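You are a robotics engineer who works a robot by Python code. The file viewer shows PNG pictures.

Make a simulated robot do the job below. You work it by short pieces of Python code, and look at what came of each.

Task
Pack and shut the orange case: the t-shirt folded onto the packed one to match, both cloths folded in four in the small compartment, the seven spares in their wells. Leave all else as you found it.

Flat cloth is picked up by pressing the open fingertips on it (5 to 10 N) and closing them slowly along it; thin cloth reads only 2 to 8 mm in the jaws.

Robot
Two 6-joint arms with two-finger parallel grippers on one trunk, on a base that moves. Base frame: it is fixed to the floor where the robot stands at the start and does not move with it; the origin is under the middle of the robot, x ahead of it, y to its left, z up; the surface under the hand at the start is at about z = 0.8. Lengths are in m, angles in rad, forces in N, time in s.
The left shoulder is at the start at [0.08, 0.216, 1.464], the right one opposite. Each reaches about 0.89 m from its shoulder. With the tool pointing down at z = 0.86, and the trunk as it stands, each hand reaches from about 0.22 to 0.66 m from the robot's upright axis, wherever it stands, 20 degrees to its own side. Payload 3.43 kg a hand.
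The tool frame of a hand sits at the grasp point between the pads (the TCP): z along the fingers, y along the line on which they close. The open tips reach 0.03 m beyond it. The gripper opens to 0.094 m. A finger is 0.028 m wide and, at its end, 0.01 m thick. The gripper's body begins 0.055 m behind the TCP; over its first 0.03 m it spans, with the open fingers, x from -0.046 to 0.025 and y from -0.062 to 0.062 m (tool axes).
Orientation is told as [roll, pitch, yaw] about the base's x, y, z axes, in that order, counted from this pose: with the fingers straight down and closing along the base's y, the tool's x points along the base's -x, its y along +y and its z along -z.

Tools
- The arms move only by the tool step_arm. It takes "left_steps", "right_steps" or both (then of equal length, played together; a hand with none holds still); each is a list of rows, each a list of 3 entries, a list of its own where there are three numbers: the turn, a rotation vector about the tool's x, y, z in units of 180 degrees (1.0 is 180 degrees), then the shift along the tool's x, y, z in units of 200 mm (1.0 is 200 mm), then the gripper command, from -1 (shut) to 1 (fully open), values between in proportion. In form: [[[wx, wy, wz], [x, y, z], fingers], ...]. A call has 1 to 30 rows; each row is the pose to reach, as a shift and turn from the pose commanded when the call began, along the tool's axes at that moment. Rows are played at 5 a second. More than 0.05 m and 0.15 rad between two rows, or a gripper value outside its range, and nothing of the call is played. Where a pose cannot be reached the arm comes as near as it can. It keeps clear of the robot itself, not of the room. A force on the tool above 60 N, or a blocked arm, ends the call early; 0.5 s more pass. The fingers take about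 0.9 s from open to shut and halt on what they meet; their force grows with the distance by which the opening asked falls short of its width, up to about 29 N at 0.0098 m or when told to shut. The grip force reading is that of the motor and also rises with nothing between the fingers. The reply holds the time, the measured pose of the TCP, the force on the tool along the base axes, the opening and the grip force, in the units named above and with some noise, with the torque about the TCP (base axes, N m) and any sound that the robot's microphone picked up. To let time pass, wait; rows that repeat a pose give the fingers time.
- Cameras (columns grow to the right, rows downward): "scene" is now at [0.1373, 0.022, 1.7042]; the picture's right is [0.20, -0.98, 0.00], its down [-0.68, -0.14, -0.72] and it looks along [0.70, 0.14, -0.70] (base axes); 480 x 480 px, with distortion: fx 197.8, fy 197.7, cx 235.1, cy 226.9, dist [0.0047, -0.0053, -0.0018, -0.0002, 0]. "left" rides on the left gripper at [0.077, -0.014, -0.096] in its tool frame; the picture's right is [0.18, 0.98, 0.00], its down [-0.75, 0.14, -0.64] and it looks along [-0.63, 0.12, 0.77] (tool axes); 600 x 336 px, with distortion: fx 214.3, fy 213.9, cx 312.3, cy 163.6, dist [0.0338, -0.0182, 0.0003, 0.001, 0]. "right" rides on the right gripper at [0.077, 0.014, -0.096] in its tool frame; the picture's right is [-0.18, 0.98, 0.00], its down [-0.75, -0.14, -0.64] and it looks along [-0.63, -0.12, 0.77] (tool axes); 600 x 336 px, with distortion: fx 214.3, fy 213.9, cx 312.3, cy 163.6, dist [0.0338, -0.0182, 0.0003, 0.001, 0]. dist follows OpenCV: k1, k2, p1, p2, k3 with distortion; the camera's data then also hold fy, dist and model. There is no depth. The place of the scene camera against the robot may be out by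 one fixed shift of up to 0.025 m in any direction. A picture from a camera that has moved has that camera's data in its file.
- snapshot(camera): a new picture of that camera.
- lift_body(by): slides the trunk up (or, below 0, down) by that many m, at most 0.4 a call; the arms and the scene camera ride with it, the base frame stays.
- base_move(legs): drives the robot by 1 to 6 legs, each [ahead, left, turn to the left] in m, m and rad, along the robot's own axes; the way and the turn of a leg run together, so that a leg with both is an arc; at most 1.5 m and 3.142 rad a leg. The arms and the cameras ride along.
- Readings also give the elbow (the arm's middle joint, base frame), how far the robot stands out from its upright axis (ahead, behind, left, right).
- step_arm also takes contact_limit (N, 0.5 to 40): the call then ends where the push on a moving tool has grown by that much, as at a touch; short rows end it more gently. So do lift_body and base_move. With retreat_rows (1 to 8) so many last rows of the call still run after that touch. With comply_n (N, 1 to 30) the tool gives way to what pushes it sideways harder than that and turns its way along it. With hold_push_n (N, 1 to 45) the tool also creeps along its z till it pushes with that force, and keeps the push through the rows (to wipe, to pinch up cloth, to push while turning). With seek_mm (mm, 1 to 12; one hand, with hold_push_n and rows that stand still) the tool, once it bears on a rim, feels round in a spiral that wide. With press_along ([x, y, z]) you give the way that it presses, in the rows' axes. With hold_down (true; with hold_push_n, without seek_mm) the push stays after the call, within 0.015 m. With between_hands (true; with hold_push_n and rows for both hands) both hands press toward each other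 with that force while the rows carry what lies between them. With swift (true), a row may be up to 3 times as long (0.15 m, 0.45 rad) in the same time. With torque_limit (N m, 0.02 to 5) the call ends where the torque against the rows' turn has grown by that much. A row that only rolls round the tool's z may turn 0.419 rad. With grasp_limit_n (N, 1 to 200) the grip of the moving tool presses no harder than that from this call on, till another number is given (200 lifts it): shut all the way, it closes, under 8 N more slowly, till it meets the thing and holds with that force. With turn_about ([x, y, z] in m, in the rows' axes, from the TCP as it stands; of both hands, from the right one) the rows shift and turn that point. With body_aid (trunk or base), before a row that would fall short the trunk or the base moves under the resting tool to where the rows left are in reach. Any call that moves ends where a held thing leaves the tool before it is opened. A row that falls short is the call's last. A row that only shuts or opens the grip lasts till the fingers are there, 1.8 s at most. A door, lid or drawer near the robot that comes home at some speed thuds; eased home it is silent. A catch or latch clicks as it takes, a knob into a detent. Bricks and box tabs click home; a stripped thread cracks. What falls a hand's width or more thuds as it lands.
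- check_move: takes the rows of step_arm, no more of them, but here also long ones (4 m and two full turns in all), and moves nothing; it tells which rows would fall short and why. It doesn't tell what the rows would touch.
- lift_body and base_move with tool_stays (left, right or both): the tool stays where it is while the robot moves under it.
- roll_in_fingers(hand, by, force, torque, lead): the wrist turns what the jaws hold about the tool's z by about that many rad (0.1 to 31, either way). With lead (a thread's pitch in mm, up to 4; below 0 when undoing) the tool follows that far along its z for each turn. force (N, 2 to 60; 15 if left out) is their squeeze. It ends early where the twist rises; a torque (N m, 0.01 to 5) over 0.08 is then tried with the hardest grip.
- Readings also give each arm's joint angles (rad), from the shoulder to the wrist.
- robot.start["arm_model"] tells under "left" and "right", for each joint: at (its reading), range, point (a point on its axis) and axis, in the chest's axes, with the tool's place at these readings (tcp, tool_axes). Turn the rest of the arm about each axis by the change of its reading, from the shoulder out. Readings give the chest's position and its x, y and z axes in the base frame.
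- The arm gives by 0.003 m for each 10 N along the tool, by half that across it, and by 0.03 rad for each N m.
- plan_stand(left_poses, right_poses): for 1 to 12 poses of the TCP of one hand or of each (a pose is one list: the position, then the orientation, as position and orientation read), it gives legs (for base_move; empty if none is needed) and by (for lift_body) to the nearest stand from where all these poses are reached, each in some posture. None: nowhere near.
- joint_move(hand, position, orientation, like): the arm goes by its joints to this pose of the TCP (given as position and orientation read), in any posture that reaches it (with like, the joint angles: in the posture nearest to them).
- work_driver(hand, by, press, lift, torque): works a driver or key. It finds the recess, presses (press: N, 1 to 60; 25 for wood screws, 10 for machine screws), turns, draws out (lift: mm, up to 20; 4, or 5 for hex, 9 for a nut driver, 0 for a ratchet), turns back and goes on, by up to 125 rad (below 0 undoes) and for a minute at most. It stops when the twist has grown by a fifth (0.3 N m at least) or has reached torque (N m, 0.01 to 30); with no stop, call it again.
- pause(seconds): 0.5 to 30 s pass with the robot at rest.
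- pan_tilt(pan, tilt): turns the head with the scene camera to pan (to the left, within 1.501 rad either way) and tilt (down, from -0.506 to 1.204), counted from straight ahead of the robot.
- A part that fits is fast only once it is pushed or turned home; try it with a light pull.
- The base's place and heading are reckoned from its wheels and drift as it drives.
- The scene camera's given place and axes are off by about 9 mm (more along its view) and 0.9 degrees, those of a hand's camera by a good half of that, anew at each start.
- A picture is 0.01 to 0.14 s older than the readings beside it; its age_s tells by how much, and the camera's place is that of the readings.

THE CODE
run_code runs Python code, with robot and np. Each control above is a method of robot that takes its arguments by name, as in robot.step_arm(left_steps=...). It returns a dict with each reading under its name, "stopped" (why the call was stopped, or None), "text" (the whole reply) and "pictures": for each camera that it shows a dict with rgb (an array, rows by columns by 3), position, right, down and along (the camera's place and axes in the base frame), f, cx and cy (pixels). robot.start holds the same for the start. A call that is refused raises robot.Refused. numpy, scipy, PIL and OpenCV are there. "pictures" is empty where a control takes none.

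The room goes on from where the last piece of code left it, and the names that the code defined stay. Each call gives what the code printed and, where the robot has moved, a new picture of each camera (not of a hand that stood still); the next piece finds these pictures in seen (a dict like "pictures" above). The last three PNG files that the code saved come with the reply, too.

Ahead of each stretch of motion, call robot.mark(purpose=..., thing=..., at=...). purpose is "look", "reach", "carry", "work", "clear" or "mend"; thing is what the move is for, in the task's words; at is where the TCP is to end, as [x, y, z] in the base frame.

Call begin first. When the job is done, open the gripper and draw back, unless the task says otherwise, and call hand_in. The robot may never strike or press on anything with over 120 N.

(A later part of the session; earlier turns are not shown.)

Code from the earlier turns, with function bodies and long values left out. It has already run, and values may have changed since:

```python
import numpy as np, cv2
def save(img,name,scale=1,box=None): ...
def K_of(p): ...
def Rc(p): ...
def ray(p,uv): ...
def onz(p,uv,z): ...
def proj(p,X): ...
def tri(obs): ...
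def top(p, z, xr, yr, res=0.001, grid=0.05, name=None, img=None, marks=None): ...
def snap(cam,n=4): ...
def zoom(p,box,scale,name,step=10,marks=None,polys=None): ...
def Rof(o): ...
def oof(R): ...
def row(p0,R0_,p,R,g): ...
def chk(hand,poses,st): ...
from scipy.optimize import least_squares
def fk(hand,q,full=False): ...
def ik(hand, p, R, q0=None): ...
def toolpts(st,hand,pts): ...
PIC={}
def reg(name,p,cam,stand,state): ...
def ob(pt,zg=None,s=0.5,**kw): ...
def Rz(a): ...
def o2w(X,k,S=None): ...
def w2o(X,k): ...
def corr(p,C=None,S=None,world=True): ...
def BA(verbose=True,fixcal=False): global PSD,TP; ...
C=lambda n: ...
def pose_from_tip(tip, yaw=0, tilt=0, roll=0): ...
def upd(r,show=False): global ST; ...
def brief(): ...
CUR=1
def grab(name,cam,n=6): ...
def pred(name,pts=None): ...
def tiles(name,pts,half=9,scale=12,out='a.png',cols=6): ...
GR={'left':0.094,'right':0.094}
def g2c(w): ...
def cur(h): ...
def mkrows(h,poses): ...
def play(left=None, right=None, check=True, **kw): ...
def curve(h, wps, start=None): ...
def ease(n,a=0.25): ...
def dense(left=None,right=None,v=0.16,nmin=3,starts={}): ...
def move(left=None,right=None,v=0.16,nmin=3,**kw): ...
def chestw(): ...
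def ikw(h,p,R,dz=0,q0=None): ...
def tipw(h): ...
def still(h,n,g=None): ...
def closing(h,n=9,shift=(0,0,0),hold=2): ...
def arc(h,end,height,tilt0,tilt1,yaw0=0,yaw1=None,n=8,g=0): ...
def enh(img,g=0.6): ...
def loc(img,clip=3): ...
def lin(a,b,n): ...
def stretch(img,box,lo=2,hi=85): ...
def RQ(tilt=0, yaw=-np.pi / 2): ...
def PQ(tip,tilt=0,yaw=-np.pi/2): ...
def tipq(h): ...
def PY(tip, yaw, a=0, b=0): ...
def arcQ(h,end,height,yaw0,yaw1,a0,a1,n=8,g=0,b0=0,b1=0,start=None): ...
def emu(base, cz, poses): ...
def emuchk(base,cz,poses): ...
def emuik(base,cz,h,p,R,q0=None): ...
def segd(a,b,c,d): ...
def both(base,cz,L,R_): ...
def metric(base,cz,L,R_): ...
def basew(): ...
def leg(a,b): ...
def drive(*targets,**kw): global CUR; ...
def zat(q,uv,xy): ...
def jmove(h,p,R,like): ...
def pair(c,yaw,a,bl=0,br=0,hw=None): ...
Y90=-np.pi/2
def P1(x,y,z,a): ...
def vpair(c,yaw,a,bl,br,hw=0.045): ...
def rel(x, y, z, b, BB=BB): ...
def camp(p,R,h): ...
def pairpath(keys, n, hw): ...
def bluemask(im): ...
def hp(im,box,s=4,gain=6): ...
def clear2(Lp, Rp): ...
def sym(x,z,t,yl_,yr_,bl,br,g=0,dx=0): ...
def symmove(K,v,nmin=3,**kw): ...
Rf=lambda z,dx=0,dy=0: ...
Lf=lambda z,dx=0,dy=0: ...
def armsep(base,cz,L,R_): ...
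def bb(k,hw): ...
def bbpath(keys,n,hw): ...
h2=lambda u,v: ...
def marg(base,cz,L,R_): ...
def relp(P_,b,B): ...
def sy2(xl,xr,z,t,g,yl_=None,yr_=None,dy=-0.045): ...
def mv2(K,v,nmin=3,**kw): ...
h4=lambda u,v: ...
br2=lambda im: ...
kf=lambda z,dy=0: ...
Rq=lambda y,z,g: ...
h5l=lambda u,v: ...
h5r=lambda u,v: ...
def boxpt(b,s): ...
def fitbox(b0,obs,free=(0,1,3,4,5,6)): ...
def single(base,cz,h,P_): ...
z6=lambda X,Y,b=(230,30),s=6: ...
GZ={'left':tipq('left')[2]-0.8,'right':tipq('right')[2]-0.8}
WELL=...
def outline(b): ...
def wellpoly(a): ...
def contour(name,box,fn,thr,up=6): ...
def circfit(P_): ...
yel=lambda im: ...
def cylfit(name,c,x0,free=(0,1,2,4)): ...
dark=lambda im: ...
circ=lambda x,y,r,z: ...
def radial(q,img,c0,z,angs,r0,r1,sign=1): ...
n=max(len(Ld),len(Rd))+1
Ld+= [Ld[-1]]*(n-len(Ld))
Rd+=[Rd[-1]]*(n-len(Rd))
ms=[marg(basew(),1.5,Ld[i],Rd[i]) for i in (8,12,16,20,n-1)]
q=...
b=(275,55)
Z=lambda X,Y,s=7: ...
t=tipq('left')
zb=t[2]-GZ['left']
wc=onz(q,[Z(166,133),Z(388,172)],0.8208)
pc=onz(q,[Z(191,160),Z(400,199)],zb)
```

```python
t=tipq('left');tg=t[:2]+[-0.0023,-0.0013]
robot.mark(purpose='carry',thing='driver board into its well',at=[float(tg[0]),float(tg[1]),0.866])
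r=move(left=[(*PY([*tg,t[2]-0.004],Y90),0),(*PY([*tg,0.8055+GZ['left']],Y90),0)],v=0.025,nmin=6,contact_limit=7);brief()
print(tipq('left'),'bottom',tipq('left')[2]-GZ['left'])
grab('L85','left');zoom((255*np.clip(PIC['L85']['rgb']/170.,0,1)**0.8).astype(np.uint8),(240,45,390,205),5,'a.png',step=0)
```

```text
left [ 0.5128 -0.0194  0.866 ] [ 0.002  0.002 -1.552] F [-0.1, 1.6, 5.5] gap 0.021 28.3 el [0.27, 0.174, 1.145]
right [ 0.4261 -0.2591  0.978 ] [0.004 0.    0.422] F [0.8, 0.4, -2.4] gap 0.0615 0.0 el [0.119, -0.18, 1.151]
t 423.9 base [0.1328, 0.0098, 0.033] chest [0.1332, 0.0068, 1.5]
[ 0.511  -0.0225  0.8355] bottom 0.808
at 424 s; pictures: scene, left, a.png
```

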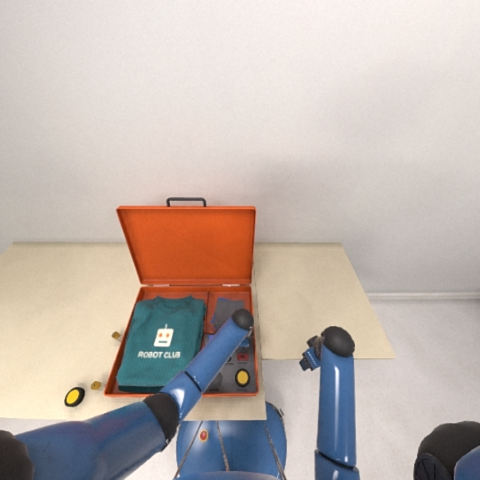

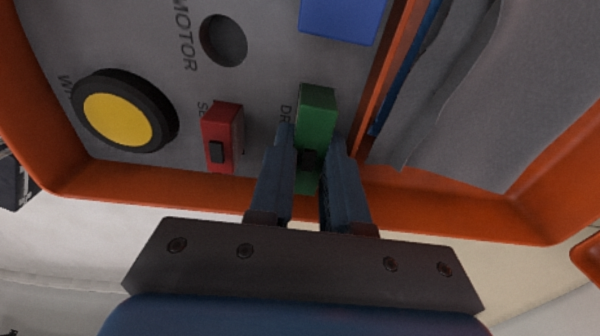

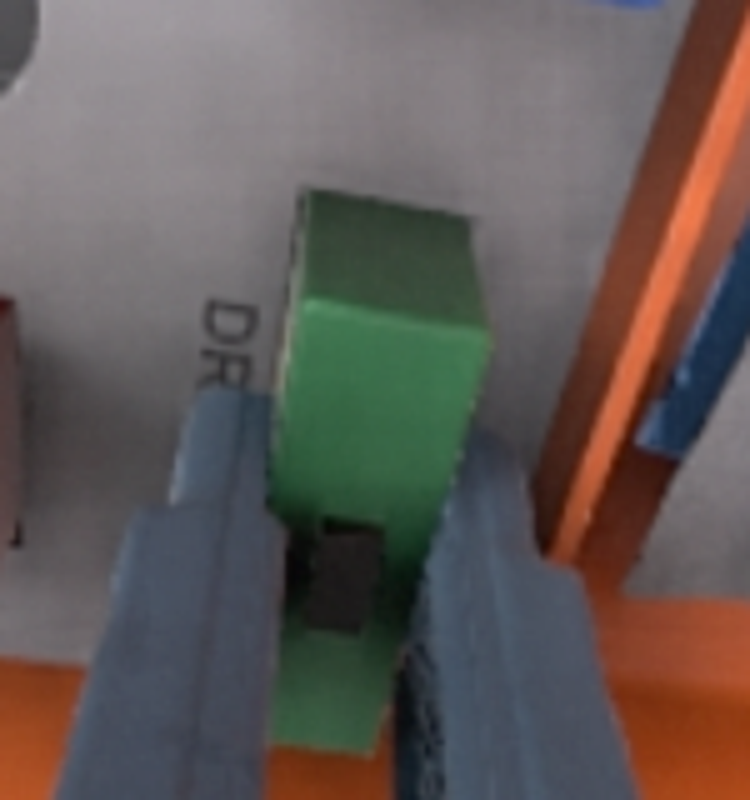

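```python
t=tipq('left')
L0=[(*PY(t,Y90),0.031)]*3
GR['left']=0.031
Ld=L0+dense(left=[(*PY(t+[0,0,0.035],Y90),0.031),(*PY([0.512,0.02,0.912],Y90),0.036),(*PY([0.527,0.40,0.925],Y90),0.048),(*PY([0.533,0.502,0.893],Y90),0.05)],v=0.2)['left']
GR['left']=0.0
print(np.round([p+0.0305*R[:,2] for p,R,g in Ld],3)[:9])
print(np.round([single(basew(),1.5,'left',PY([x,0.502,z],Y90)) for x in(0.533,0.365) for z in(0.828,0.93)],2))
robot.mark(purpose='reach',thing='spare motor',at=[0.533,0.502,0.9235])
r=play(left=Ld);brief()
grab('L86','left',n=10);print(tipq('left'))
zoom(PIC['L86'],(260,50,370,170),8,'a.png',step=0)
```

```text
[[ 0.511 -0.022  0.836]
 [ 0.511 -0.022  0.836]
 [ 0.511 -0.022  0.836]
 [ 0.511 -0.022  0.848]
 [ 0.511 -0.022  0.869]
 [ 0.511 -0.008  0.896]
 [ 0.512  0.028  0.913]
 [ 0.513  0.065  0.916]
 [ 0.515  0.105  0.918]]
[[-0.    1.18 -1.4   0.68 -2.27 -1.18]
 [-0.    1.55 -1.73  0.68 -2.27 -1.55]
 [-0.    1.56 -1.46  1.04 -2.62 -1.56]
 [-0.    1.9  -1.78  1.04 -2.62 -1.9 ]]
left [0.5231 0.5055 0.9197] [-0.003  0.    -1.55 ] F [-0.4, -0.5, -1.2] gap 0.049 0.0 el [0.285, 0.294, 1.151]
right [ 0.4265 -0.2592  0.9779] [0.004 0.002 0.421] F [0.6, -0.1, -2.0] gap 0.0615 0.0 el [0.119, -0.18, 1.151]
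t 428.7 base [0.1328, 0.0097, 0.033] chest [0.1339, 0.0067, 1.4998]
[0.5326 0.502  0.8892]
at 429 s; pictures: scene, left, a.png
```

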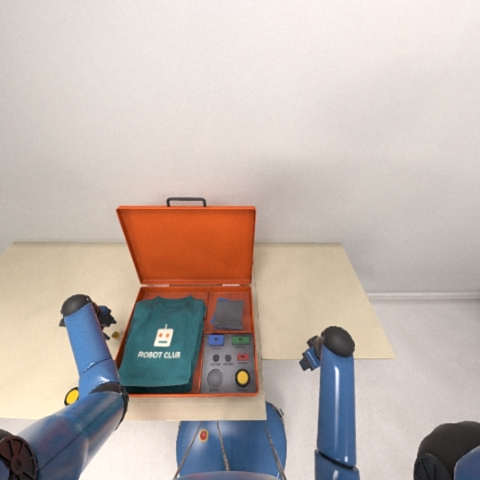

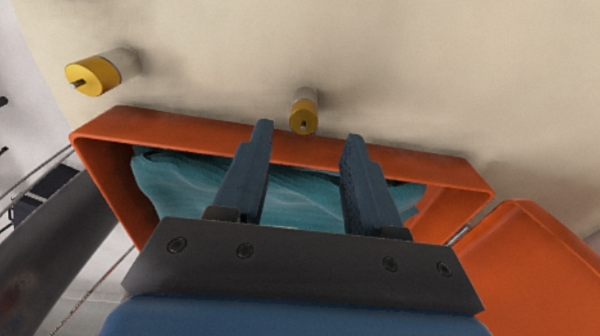

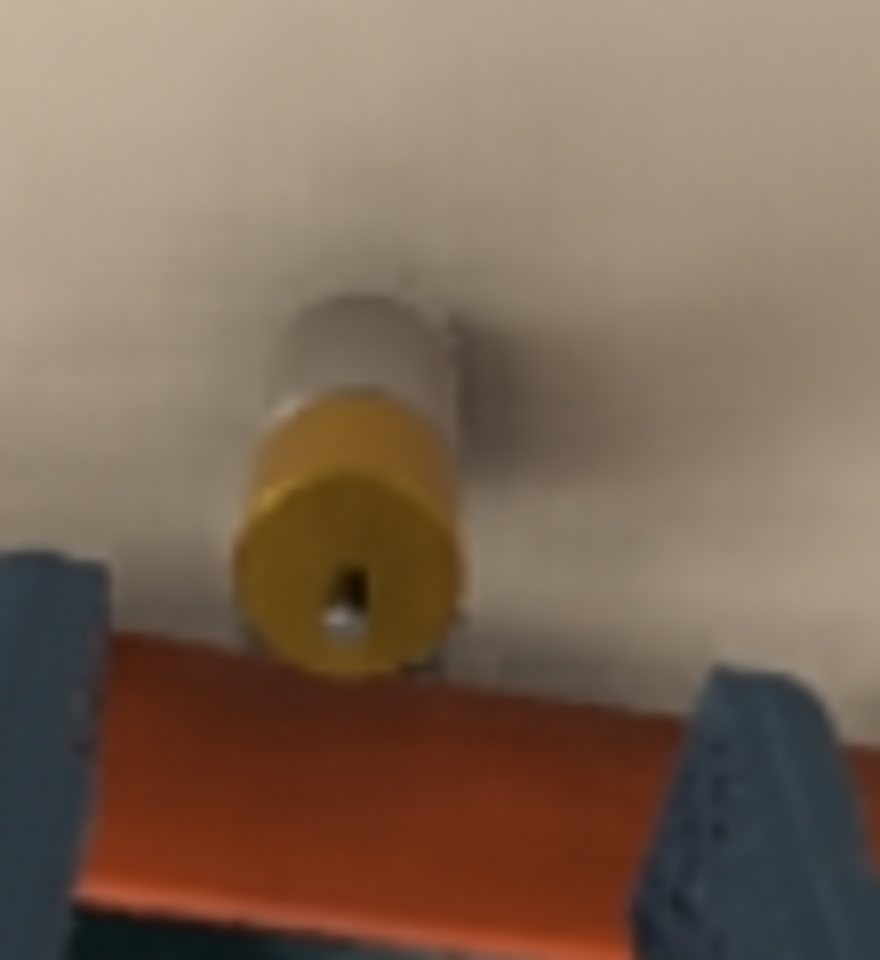

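```python
q=C('L86');b=(260,50);Z=lambda X,Y,s=8:np.array([b[0]+X/s-0.5,b[1]+Y/s-0.5])
topc=np.array([Z(*p) for p in[(233,572),(247,520),(290,484),(348,471),(410,487),(452,530),(464,580),(445,635),(400,668),(345,679),(285,661),(247,622)]])
for z in(0.848,0.85,0.852,0.854):print(z,circfit(onz(q,topc,z)))
print('bottom near',onz(q,Z(362,295),0.8),'shaft top',onz(q,Z(344,622),0.862))
# motor1
im=PIC['L86']['rgb'].astype(np.float32)
zoom(PIC['L86'],(55,35,150,105),10,'a.png',step=0)
print('wall foot',onz(q,[Z(120,632),Z(690,716)],0.8))
```

```text
0.848 (array([0.5283, 0.4955]), np.float64(0.01260987921115775), np.float64(6.92736905468481e-05))
0.85 (array([0.5282, 0.4966]), np.float64(0.012459450424803621), np.float64(6.844729427285273e-05))
0.852 (array([0.5281, 0.4977]), np.float64(0.012309021638445987), np.float64(6.762089799889557e-05))
0.854 (array([0.528 , 0.4988]), np.float64(0.012158592852093846), np.float64(6.679450172492152e-05))
bottom near [0.5263 0.5091 0.8   ] shaft top [0.5278 0.4982 0.862 ]
wall foot [[0.5002 0.4553 0.8   ]
 [0.5844 0.4568 0.8   ]]
at 429 s; pictures: a.png
```

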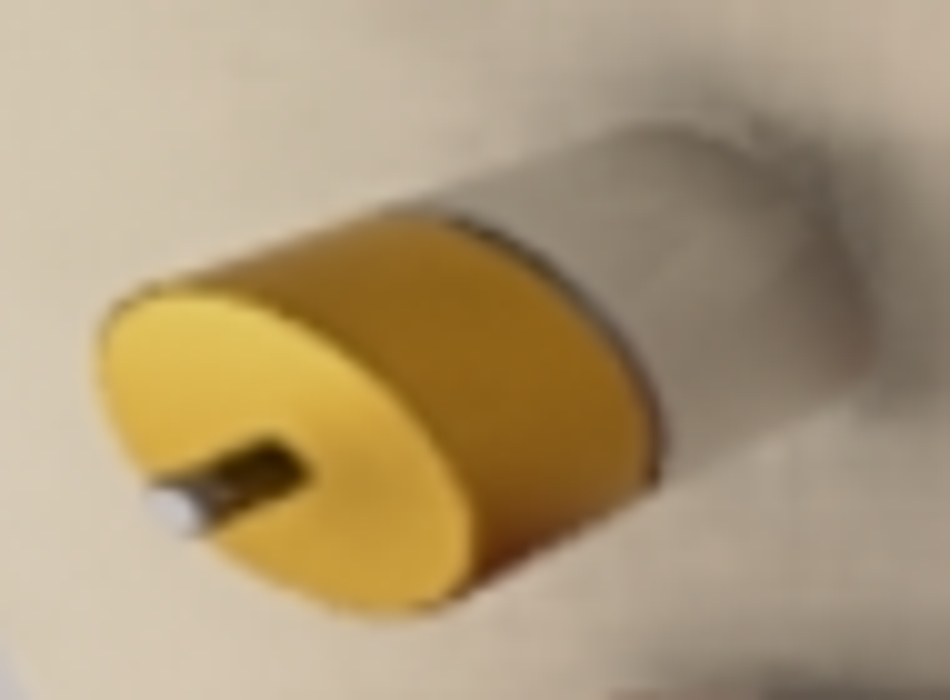

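```python
b=(55,35);Z=lambda X,Y,s=10:np.array([b[0]+X/s-0.5,b[1]+Y/s-0.5])
tc=np.array([Z(*p) for p in[(100,345),(130,298),(200,285),(300,325),(400,405),(460,490),(470,550),(440,603),(380,614),(290,590),(125,430)]])
M1=circfit(onz(q,tc,0.851));print(M1)
robot.mark(purpose='reach',thing='spare motor',at=[0.528,0.497,0.8575])
Ld=dense(left=[(*PY([0.5285,0.4975,0.865],Y90),0.048),(*PY([0.528,0.497,0.827],Y90),0.044)],v=0.08,nmin=6)['left']
p_,R_,_=Ld[-1];Ld+=[(p_,R_,g) for g in(0.044,0.036,0.029,0.022,0.01,0,0,0)]
r=play(left=Ld);brief()
grab('L87','left',n=10);print(tipq('left'));GZ['left']=tipq('left')[2]-0.8
zoom(PIC['L87'],(265,80,365,190),8,'a.png',step=0)
```

```text
(array([0.3616, 0.5005]), np.float64(0.011943377882885593), np.float64(0.00029417892417425))
left [0.5186 0.5003 0.8584] [ 0.003  0.002 -1.552] F [-0.2, 0.4, -0.3] gap 0.0242 28.9 el [0.288, 0.296, 1.152]
right [ 0.4264 -0.2594  0.9778] [0.004 0.    0.421] F [-0.1, 0.2, -1.7] gap 0.0615 0.1 el [0.119, -0.18, 1.151]
t 431.9 base [0.1328, 0.0097, 0.033] chest [0.1338, 0.0064, 1.4998]
[0.5282 0.497  0.8279]
at 432 s; pictures: scene, left, a.png
```

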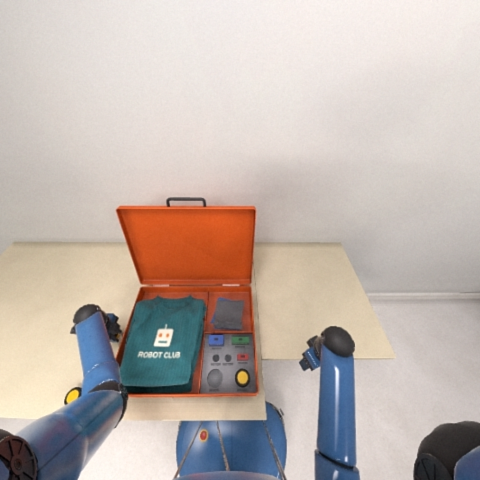

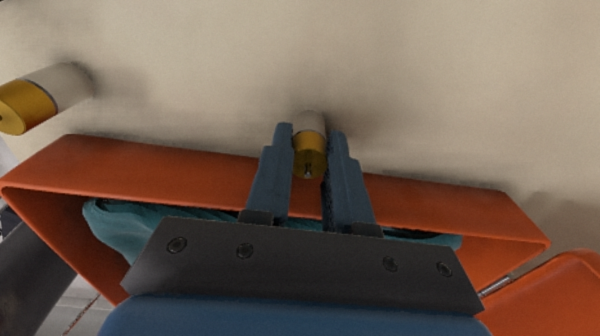

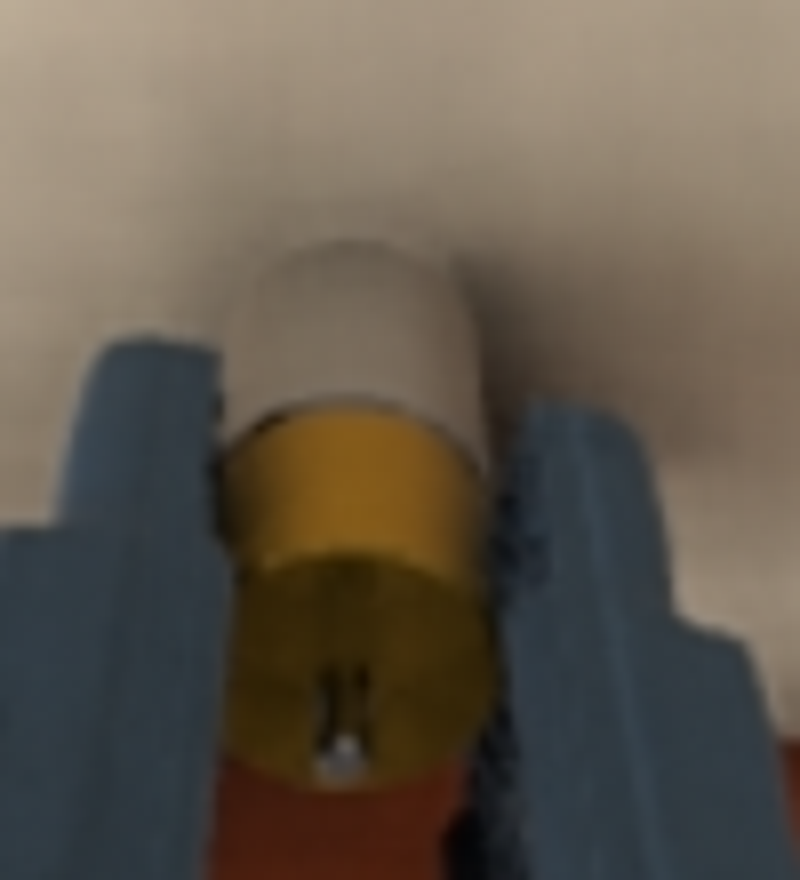

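```python
b=(265,80);Z=lambda X,Y,s=8:np.array([b[0]+X/s-0.5,b[1]+Y/s-0.5])
MB=np.array([Z(*p) for p in[(252,292),(290,256),(350,240),(410,252),(452,283),(472,320)]])
q=C('L87');P_=onz(q,MB,0.8)
fitr=lambda P_,r_,c0:least_squares(lambda v:np.linalg.norm(P_[:,:2]-v,axis=1)-r_,c0,loss='soft_l1',f_scale=0.0002).x
print(circfit(P_),fitr(P_,0.0124,[0.528,0.497]))
MT=np.array([Z(*p) for p in[(240,578),(290,556),(360,549),(430,563),(480,600),(470,750),(410,785),(340,797),(270,785),(225,755)]])
print(circfit(onz(q,MT,0.851)),tipq('left'))
for n in('L84','L85','L80'):
    g_=PIC[n]['rgb'].astype(np.float32).mean(2)
    E=radial(C(n),g_,WELL['mR'][:2],0.8208,np.linspace(0,2*np.pi,40,endpoint=False),0.010,0.017);print(n,circfit(E),fitr(E,0.0133,[0.452,0.027]))
g_=PIC['L80']['rgb'].astype(np.float32).mean(2)
E=radial(C('L80'),g_,WELL['mL'][:2],0.8208,np.linspace(0,2*np.pi,40,endpoint=False),0.010,0.017);print(circfit(E))
```

```text
(array([0.5282, 0.4969]), np.float64(0.012164572518152665), np.float64(3.165073305939312e-05)) [0.5282 0.4966]
(array([0.5277, 0.4961]), np.float64(0.012646669385230054), np.float64(0.0001635404487009908)) [0.5282 0.497  0.8279]
L84 (array([0.452 , 0.0273]), np.float64(0.0133715050570449), np.float64(0.00010270325877374596)) [0.452  0.0273]
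L85 (array([0.452 , 0.0273]), np.float64(0.013386752333048039), np.float64(8.949724260694425e-05)) [0.452  0.0273]
L80 (array([0.4519, 0.027 ]), np.float64(0.013198347605831367), np.float64(0.0002861538527973419)) [0.452 0.027]
(array([0.4517, 0.075 ]), np.float64(0.013335073141955712), np.float64(0.0001827656140746557))
at 432 s; pictures: none, as the robot has not moved
```

```python
t=tipq('left');tg=np.array([0.4515,0.0276])
Lw=[(*PY([t[0],t[1],0.885],Y90),0),(*PY([0.52,0.45,0.93],Y90),0),(*PY([0.46,0.08,0.93],Y90),0),(*PY([*tg,0.89],Y90),0),(*PY([*tg,0.829+GZ['left']],Y90),0)]
Ld=dense(left=Lw,v=0.18)['left'];Ld+=[Ld[-1]]
print(np.round([p+0.0305*R[:,2] for p,R,g in Ld],3)[[1,2,3,4,5,-7,-6,-5,-4,-3]])
robot.mark(purpose='carry',thing='spare motor',at=[0.4515,0.0276,0.8875])
r=play(left=Ld);brief()
grab('L88','left',n=12);t=tipq('left');print(t);q=C('L88')
imb=(255*np.clip(PIC['L88']['rgb']/170.,0,1)**0.8).astype(np.uint8)
zoom(imb,(275,85,345,155),12,'a.png',step=0,polys=[proj(q,circ(0.452,0.0273,0.01337,0.8208)),MB])
zoom(imb,(275,85,345,155),12,'b.png',step=0)
print('motor',circfit(onz(q,MB,t[2]-GZ['left'])))
```

```text
[[0.528 0.497 0.858]
 [0.528 0.497 0.883]
 [0.525 0.481 0.913]
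 [0.519 0.446 0.93 ]
 [0.514 0.412 0.93 ]
 [0.463 0.097 0.93 ]
 [0.457 0.062 0.925]
 [0.452 0.032 0.902]
 [0.452 0.028 0.882]
 [0.452 0.028 0.866]]
left [0.4545 0.0293 0.8882] [ 0.    -0.004 -1.545] F [-0.6, 0.7, -1.4] gap 0.0242 28.1 el [0.205, 0.226, 1.136]
right [ 0.4265 -0.2595  0.9778] [0.004 0.    0.421] F [1.1, 1.0, -2.1] gap 0.0615 0.0 el [0.119, -0.18, 1.151]
t 436.1 base [0.1328, 0.0097, 0.033] chest [0.134, 0.0062, 1.4998]
[0.4537 0.0273 0.8577]
motor (array([0.4537, 0.0273]), np.float64(0.01214853929933492), np.float64(2.9809719213367083e-05))
at 436 s; pictures: scene, left, a.png, b.png
```

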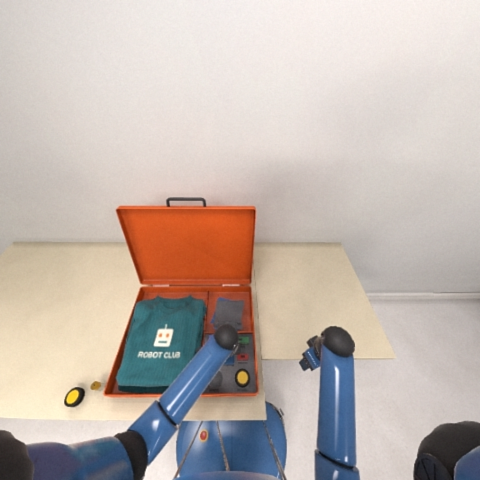

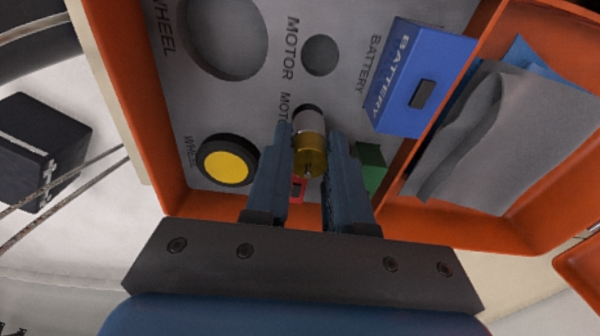

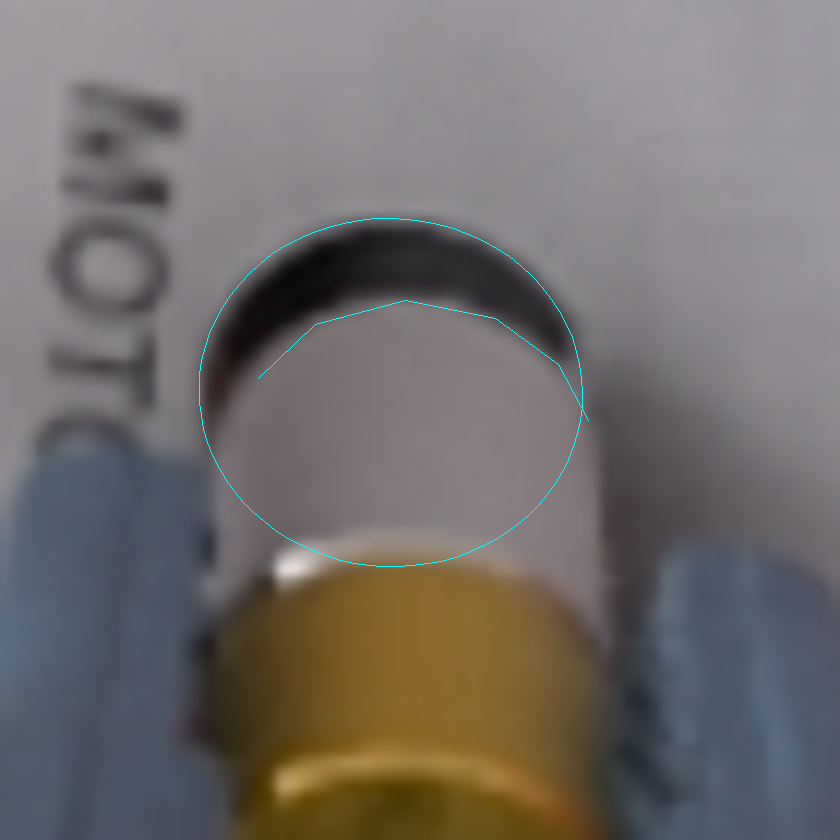

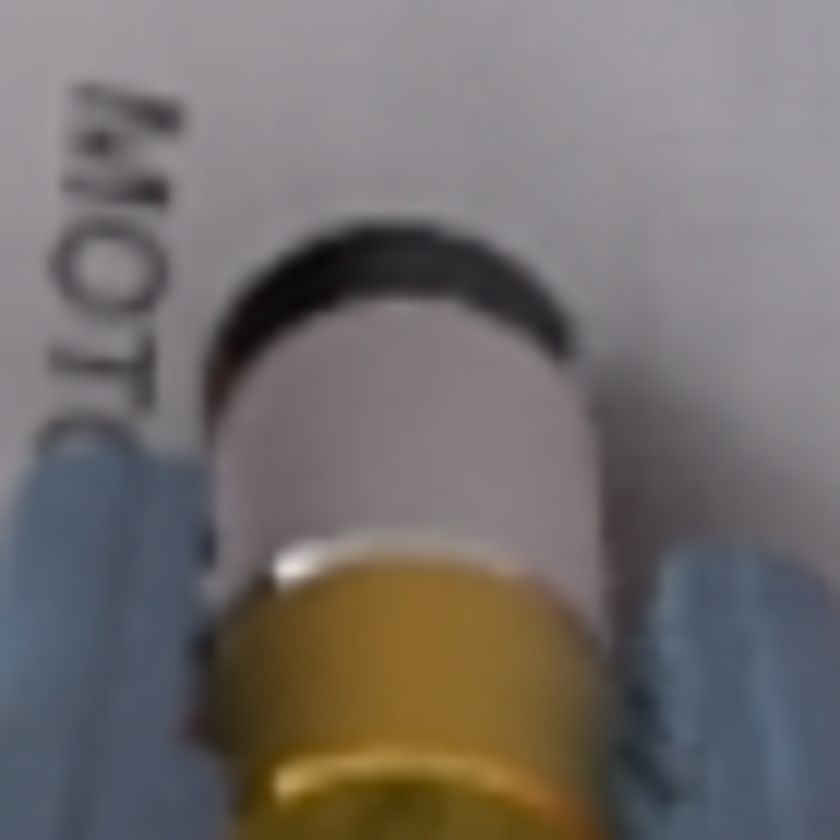

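```python
t=tipq('left');tg=t[:2]+[-0.0018,-0.0002]
robot.mark(purpose='carry',thing='spare motor into its well',at=[float(tg[0]),float(tg[1]),0.8665])
r=move(left=[(*PY([*tg,t[2]-0.004],Y90),0),(*PY([*tg,0.8055+GZ['left']],Y90),0)],v=0.025,nmin=6,contact_limit=7);brief()
print(tipq('left'),'bottom',tipq('left')[2]-GZ['left'])
grab('L89','left');zoom((255*np.clip(PIC['L89']['rgb']/170.,0,1)**0.8).astype(np.uint8),(240,45,390,205),5,'a.png',step=0)
```

```text
STOPPED stopped in row 6 (left hand): the force on the tool changed by as much as was asked; the commanded pose now lies on the row's line, as far along as the tool got
left [0.4528 0.0293 0.8666] [ 0.    -0.002 -1.545] F [1.2, -0.3, -1.3] gap 0.0242 28.4 el [0.207, 0.224, 1.136]
right [ 0.4266 -0.2594  0.9778] [0.004 0.002 0.421] F [1.6, 1.2, -1.9] gap 0.0615 0.0 el [0.119, -0.18, 1.151]
t 438.0 base [0.1328, 0.0097, 0.033] chest [0.1341, 0.0064, 1.4998]
[0.452  0.0274 0.8361] bottom 0.8081998627503775
at 438 s; pictures: scene, left, a.png
```

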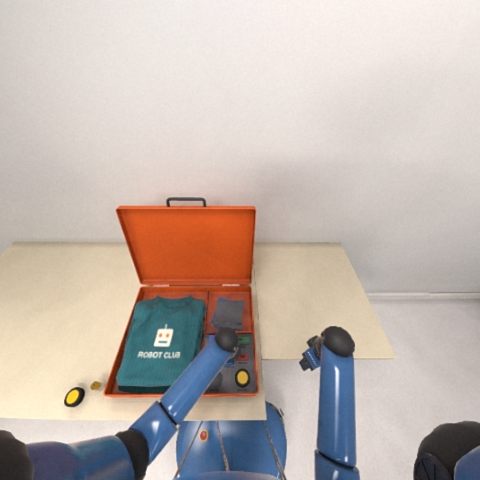

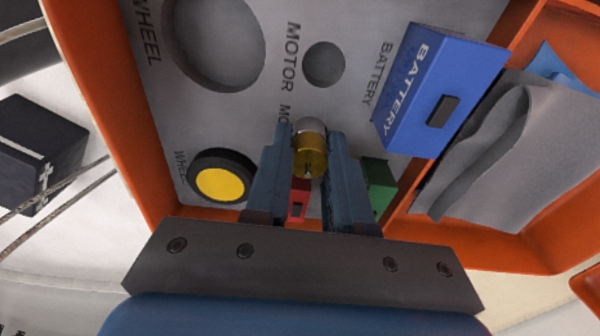

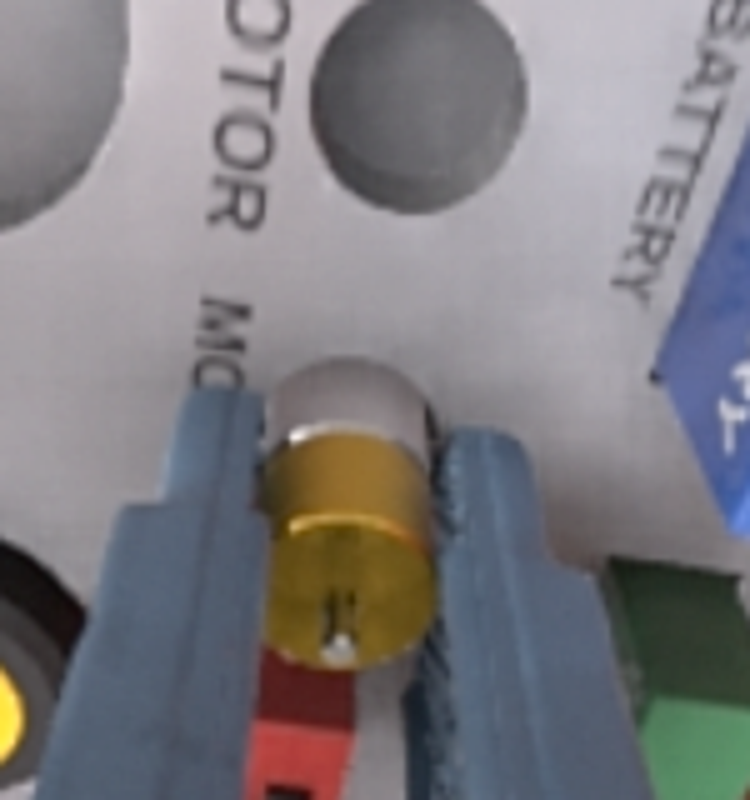

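```python
for n in('L88','L89'):
    g_=PIC[n]['rgb'].astype(np.float32).mean(2)
    E=radial(C(n),g_,WELL['mL'][:2],0.8208,np.linspace(0,2*np.pi,40,endpoint=False),0.010,0.017);print(n,circfit(E))
g_=PIC['L88']['rgb'].astype(np.float32).mean(2)
E=radial(C('L88'),g_,WELL['wL'][:2],0.8208,np.linspace(-2.6,0.9,40),0.025,0.033);print(circfit(E),fitr(E,0.029,[0.388,0.075]))
t=tipq('left')
L0=[(*PY(t,Y90),0.034)]*3
GR['left']=0.034
Ld=L0+dense(left=[(*PY(t+[0,0,0.042],Y90),0.034),(*PY([0.445,0.07,0.915],Y90),0.038),(*PY([0.375,0.42,0.925],Y90),0.048),(*PY([0.362,0.5005,0.893],Y90),0.05)],v=0.2)['left']
GR['left']=0.0
robot.mark(purpose='reach',thing='second spare motor',at=[0.362,0.5005,0.9235])
r=play(left=Ld);brief()
grab('L90','left',n=10);print(tipq('left'))
zoom(PIC['L90'],(260,50,370,170),8,'a.png',step=0)
```

```text
L88 (array([0.452 , 0.0754]), np.float64(0.013349521078317734), np.float64(9.228503863628509e-05))
L89 (array([0.452 , 0.0752]), np.float64(0.013354184080087437), np.float64(0.00011417106465785599))
(array([0.3875, 0.0749]), np.float64(0.029020240944083703), np.float64(0.00015650335630742438)) [0.3875 0.0749]
NOT PLAYED: left hand would fall short: row 13, 14, 15, 16, 17, 18, 19 (row 13: the arm would meet the robot's body; short by 0.021 m and 0.0 rad; another posture of the arm reaches the last pose; with body_aid the robot looks for a place from which the rows are in reach)
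left [0.4528 0.0293 0.8666] [ 0.    -0.002 -1.545] F [1.2, -0.3, -1.3] gap 0.0242 28.4 el [0.207, 0.224, 1.136]
right [ 0.4266 -0.2594  0.9778] [0.004 0.002 0.421] F [1.6, 1.2, -1.9] gap 0.0615 0.0 el [0.119, -0.18, 1.151]
t 438.0 base [0.1328, 0.0097, 0.033] chest [0.1341, 0.0064, 1.4998]
[0.452  0.0274 0.8361]
at 438 s; pictures: scene, a.png
```

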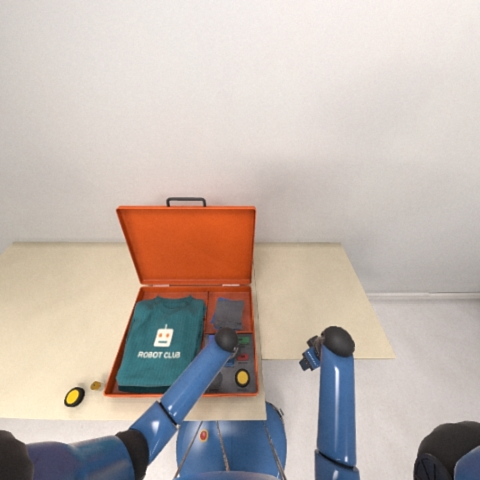

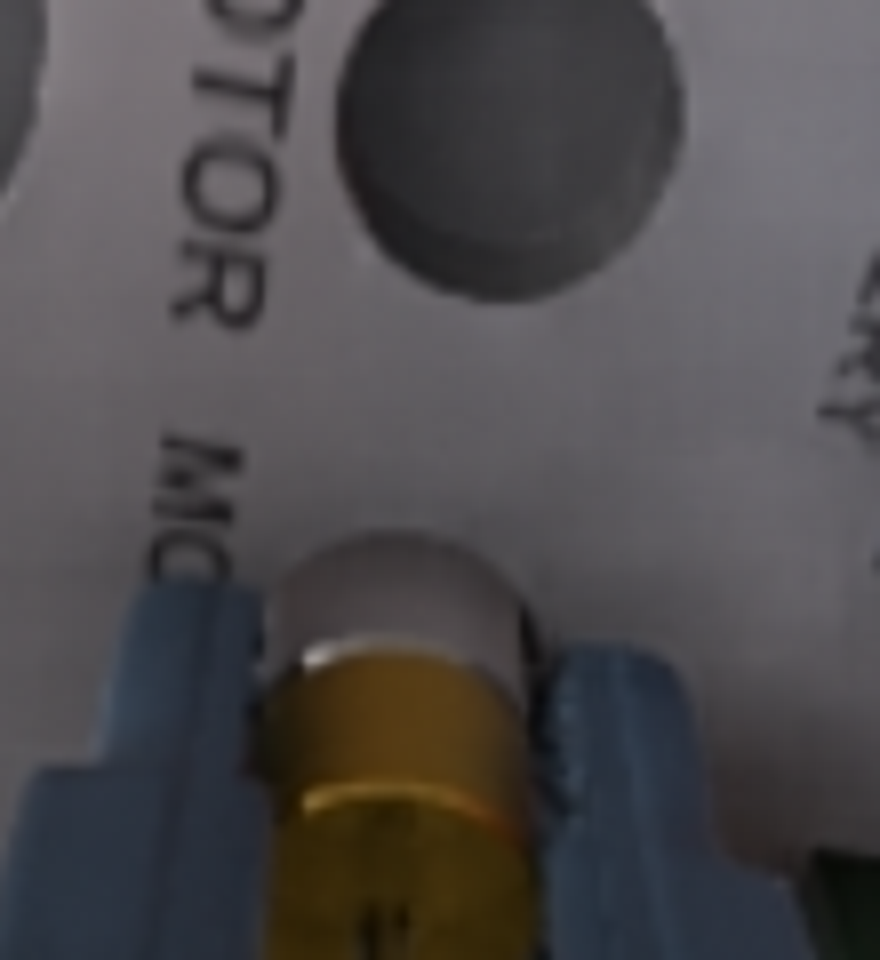

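```python
def chk(left=None,right=None):
    a={}
    if left:a['left_steps']=mkrows('left',left[:30])
    if right:a['right_steps']=mkrows('right',right[:30])
    return robot.check_move(**a)['text'][:230]
t=tipq('left');GR['left']=0.034
cands={}
for nm,(xm,yend) in {'a':(0.44,Y90),'b':(0.46,Y90),'c':(0.44,-1.1),'d':(0.46,-1.1)}.items():
    W_=[(*PY(t+[0,0,0.042],Y90),0.034),(*PY([0.452,0.07,0.912],Y90),0.038),(*PY([xm,0.28,0.915],(Y90+yend)/2),0.044),(*PY([0.385,0.46,0.912],yend),0.048),(*PY([0.362,0.5005,0.893],yend),0.05)]
    Ld=L0+dense(left=W_,v=0.2)['left'];cands[nm]=Ld
    print(nm,len(Ld),chk(Ld+[(*PY([0.362,0.5005,z],yend),0.05) for z in(0.86,0.827)]))
GR['left']=0.0
```

```text
a 19 every row is in reach
b 19 every row is in reach
c 19 every row is in reach
d 19 every row is in reach
at 438 s; pictures: scene
```

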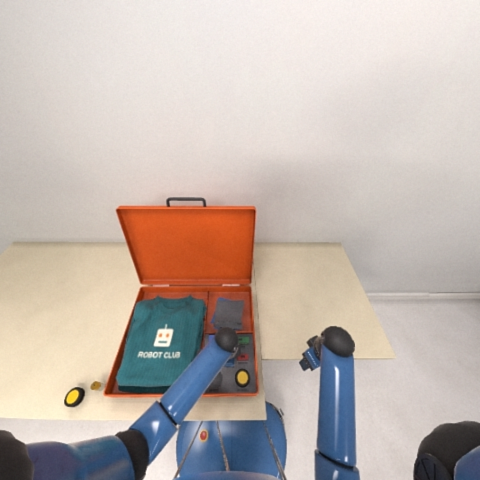

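```python
robot.mark(purpose='reach',thing='second spare motor',at=[0.362,0.5005,0.9235])
r=play(left=cands['b']);brief()
grab('L90','left',n=10);print(tipq('left'))
zoom(PIC['L90'],(260,50,370,170),8,'a.png',step=0)
```

```text
left [0.3537 0.5006 0.9246] [ 0.    -0.002 -1.552] F [1.2, -1.1, -1.7] gap 0.0491 0.1 el [0.204, 0.219, 1.136]
right [ 0.4264 -0.2593  0.9779] [0.004 0.    0.421] F [0.9, 0.3, -2.4] gap 0.0615 0.1 el [0.119, -0.18, 1.151]
t 442.2 base [0.1328, 0.0097, 0.033] chest [0.1338, 0.0066, 1.4998]
[0.3632 0.5008 0.8941]
at 442 s; pictures: scene, left, a.png
```

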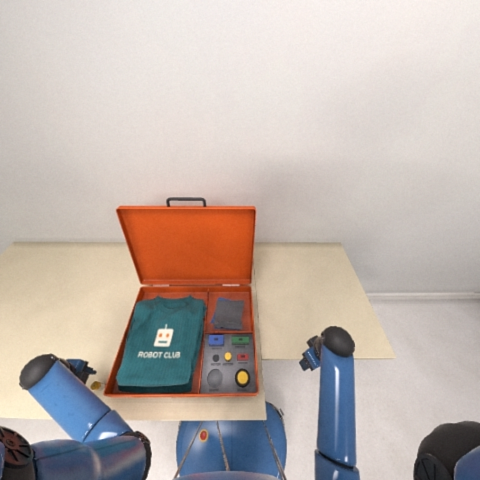

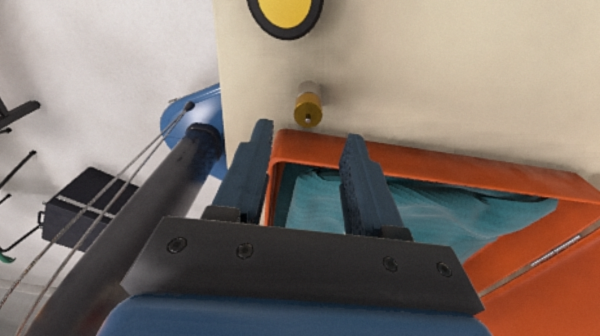

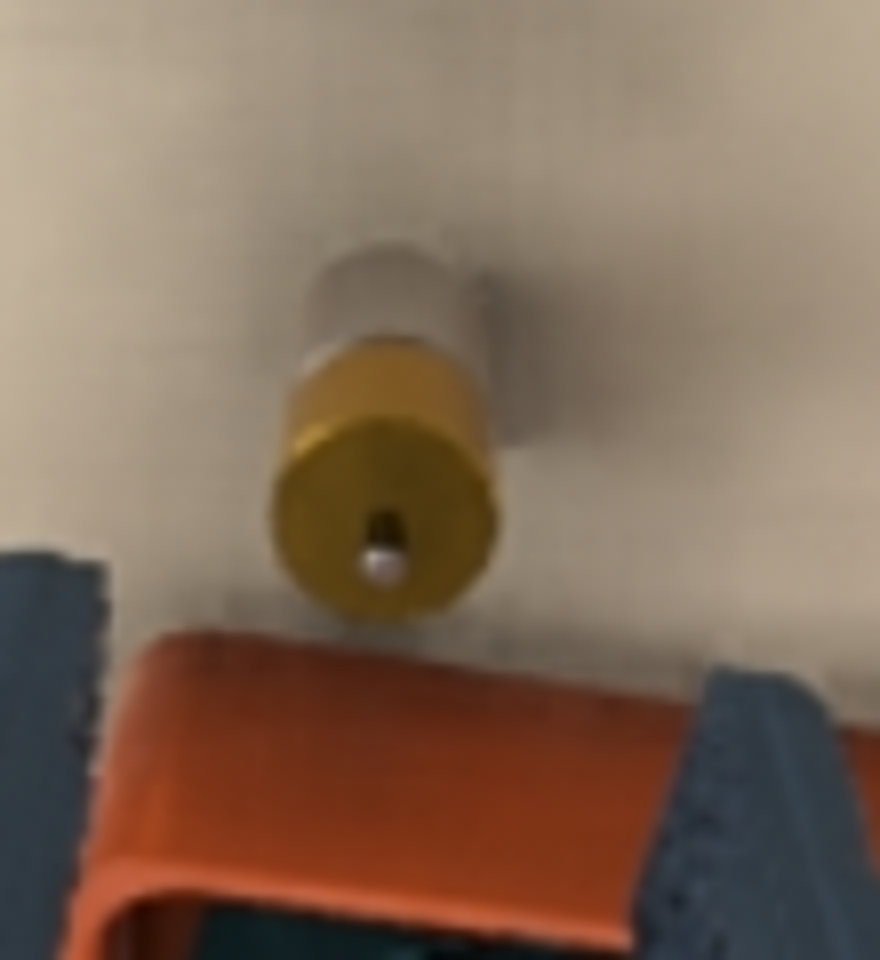

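```python
q=C('L90');b=(260,50);Z=lambda X,Y,s=8:np.array([b[0]+X/s-0.5,b[1]+Y/s-0.5])
topc=np.array([Z(*p) for p in[(271,515),(285,462),(328,427),(386,413),(448,430),(488,472),(499,522),(482,577),(438,612),(385,622),(325,603),(285,563)]])
m1=circfit(onz(q,topc,0.851));print(m1)
bn=onz(q,Z(392,242),0.8);print('bottom near',bn)
cx,cy_=m1[0][0],(m1[0][1]+bn[1]-0.0123)/2;print(cx,cy_)
# wheel 1 from its far top edge and hub
cw1=contour('L90',(240,0,335,50),lambda im:-im[...,2],-70);cw1=cw1[cw1[:,1]>6];print('wheel1',circfit(onz(q,cw1,0.8205)))
if abs(cx-0.362)<0.005 and abs(cy_-0.5005)<0.006:
    robot.mark(purpose='reach',thing='second spare motor',at=[float(cx),float(cy_),0.8575])
    Ld=dense(left=[(*PY([cx,cy_,0.865],Y90),0.048),(*PY([cx,cy_,0.827],Y90),0.044)],v=0.08,nmin=6)['left']
    p_,R_,_=Ld[-1];Ld+=[(p_,R_,g) for g in(0.044,0.036,0.029,0.022,0.01,0,0,0)]
    r=play(left=Ld);brief()
    grab('L91','left',n=10);print(tipq('left'));GZ['left']=tipq('left')[2]-0.8
    zoom(PIC['L91'],(265,80,365,190),8,'a.png',step=0,polys=[MB])
```

```text
(array([0.3619, 0.5006]), np.float64(0.01227073130828907), np.float64(0.00013448481111855552))
bottom near [0.3599 0.5132 0.8   ]
0.36192917287117826 0.50074303833968
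wheel1 (array([0.3334, 0.5656]), np.float64(0.017737867306379117), np.float64(0.006968071706613985))
left [0.3523 0.5003 0.858 ] [-0.002  0.003 -1.552] F [1.2, -0.1, 0.5] gap 0.0242 28.3 el [0.207, 0.224, 1.136]
right [ 0.4264 -0.2594  0.9778] [0.004 0.    0.421] F [0.5, 0.8, -2.3] gap 0.0615 0.0 el [0.119, -0.18, 1.151]
t 445.7 base [0.1328, 0.0097, 0.033] chest [0.1338, 0.0064, 1.4998]
[0.3618 0.5006 0.8275]
at 446 s; pictures: scene, left, a.png
```

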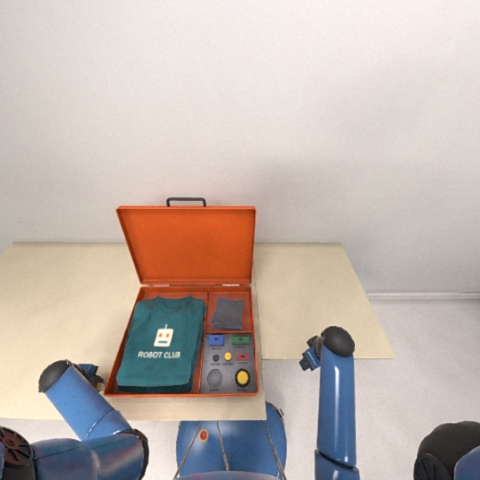

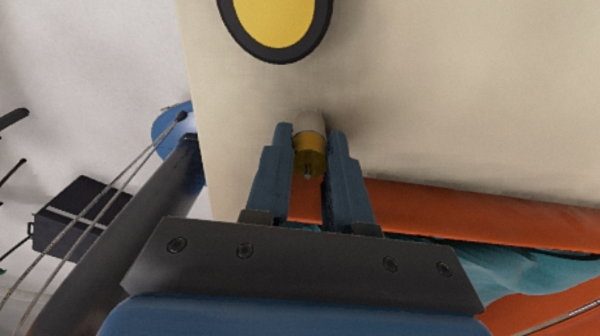

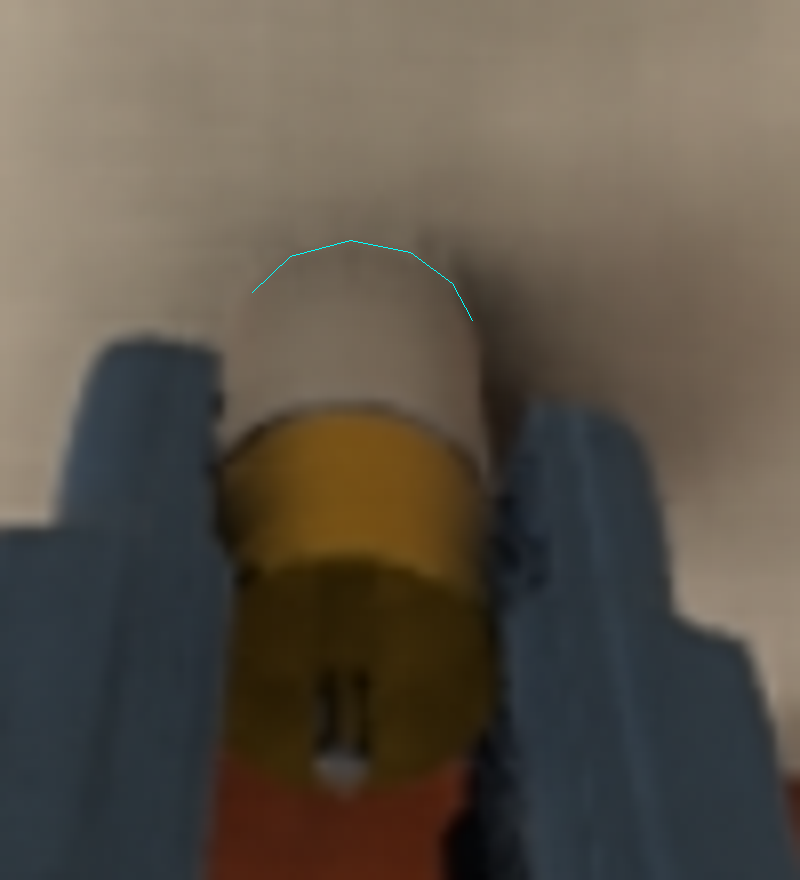

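```python
cy=contour('L91',(215,0,335,60),lambda im:im[...,0]-im[...,2],80);cy=cy[cy[:,1]>4];W1=circfit(onz(C('L91'),cy,0.8255));print('wheel1 hub',W1)
t=tipq('left');tg=np.array([0.4508,0.0755])
Lw=[(*PY([t[0]+0.001,t[1],0.88],Y90),0),(*PY([0.395,0.46,0.925],Y90),0),(*PY([0.46,0.28,0.93],Y90),0),(*PY([0.455,0.12,0.925],Y90),0),(*PY([*tg,0.888],Y90),0),(*PY([*tg,0.829+GZ['left']],Y90),0)]
Ld=dense(left=Lw,v=0.18)['left'];Ld+=[Ld[-1]]
print(np.round([p+0.0305*R[:,2] for p,R,g in Ld],3)[[1,2,3,4,5,-7,-6,-5,-4,-3]])
robot.mark(purpose='carry',thing='second spare motor',at=[0.4508,0.0755,0.887])
r=play(left=Ld);brief()
grab('L92','left',n=12);t=tipq('left');print(t);q=C('L92')
imb=(255*np.clip(PIC['L92']['rgb']/170.,0,1)**0.8).astype(np.uint8)
zoom(imb,(275,85,345,155),12,'a.png',step=0,polys=[proj(q,circ(0.452,0.0753,0.01337,0.8208)),MB])
print('motor',circfit(onz(q,MB,t[2]-GZ['left'])))
```

```text
wheel1 hub (array([0.3313, 0.5752]), np.float64(0.019254120911192666), np.float64(5.412569076076779e-05))
[[0.362 0.501 0.859]
 [0.363 0.5   0.883]
 [0.379 0.483 0.913]
 [0.399 0.453 0.926]
 [0.416 0.422 0.927]
 [0.457 0.15  0.927]
 [0.455 0.115 0.924]
 [0.452 0.083 0.904]
 [0.451 0.076 0.882]
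 [0.451 0.076 0.866]]
left [0.4518 0.0771 0.8861] [-0.002  0.003 -1.552] F [0.9, -1.0, -1.5] gap 0.0242 28.3 el [0.181, 0.24, 1.137]
right [ 0.4265 -0.2594  0.9778] [0.004 0.    0.421] F [0.3, 0.3, -2.6] gap 0.0615 0.0 el [0.119, -0.18, 1.151]
t 449.7 base [0.1328, 0.0098, 0.033] chest [0.134, 0.0064, 1.4998]
[0.452  0.0754 0.8556]
motor (array([0.4517, 0.0757]), np.float64(0.01212998966188665), np.float64(2.9849070018381e-05))
at 450 s; pictures: scene, left, a.png
```

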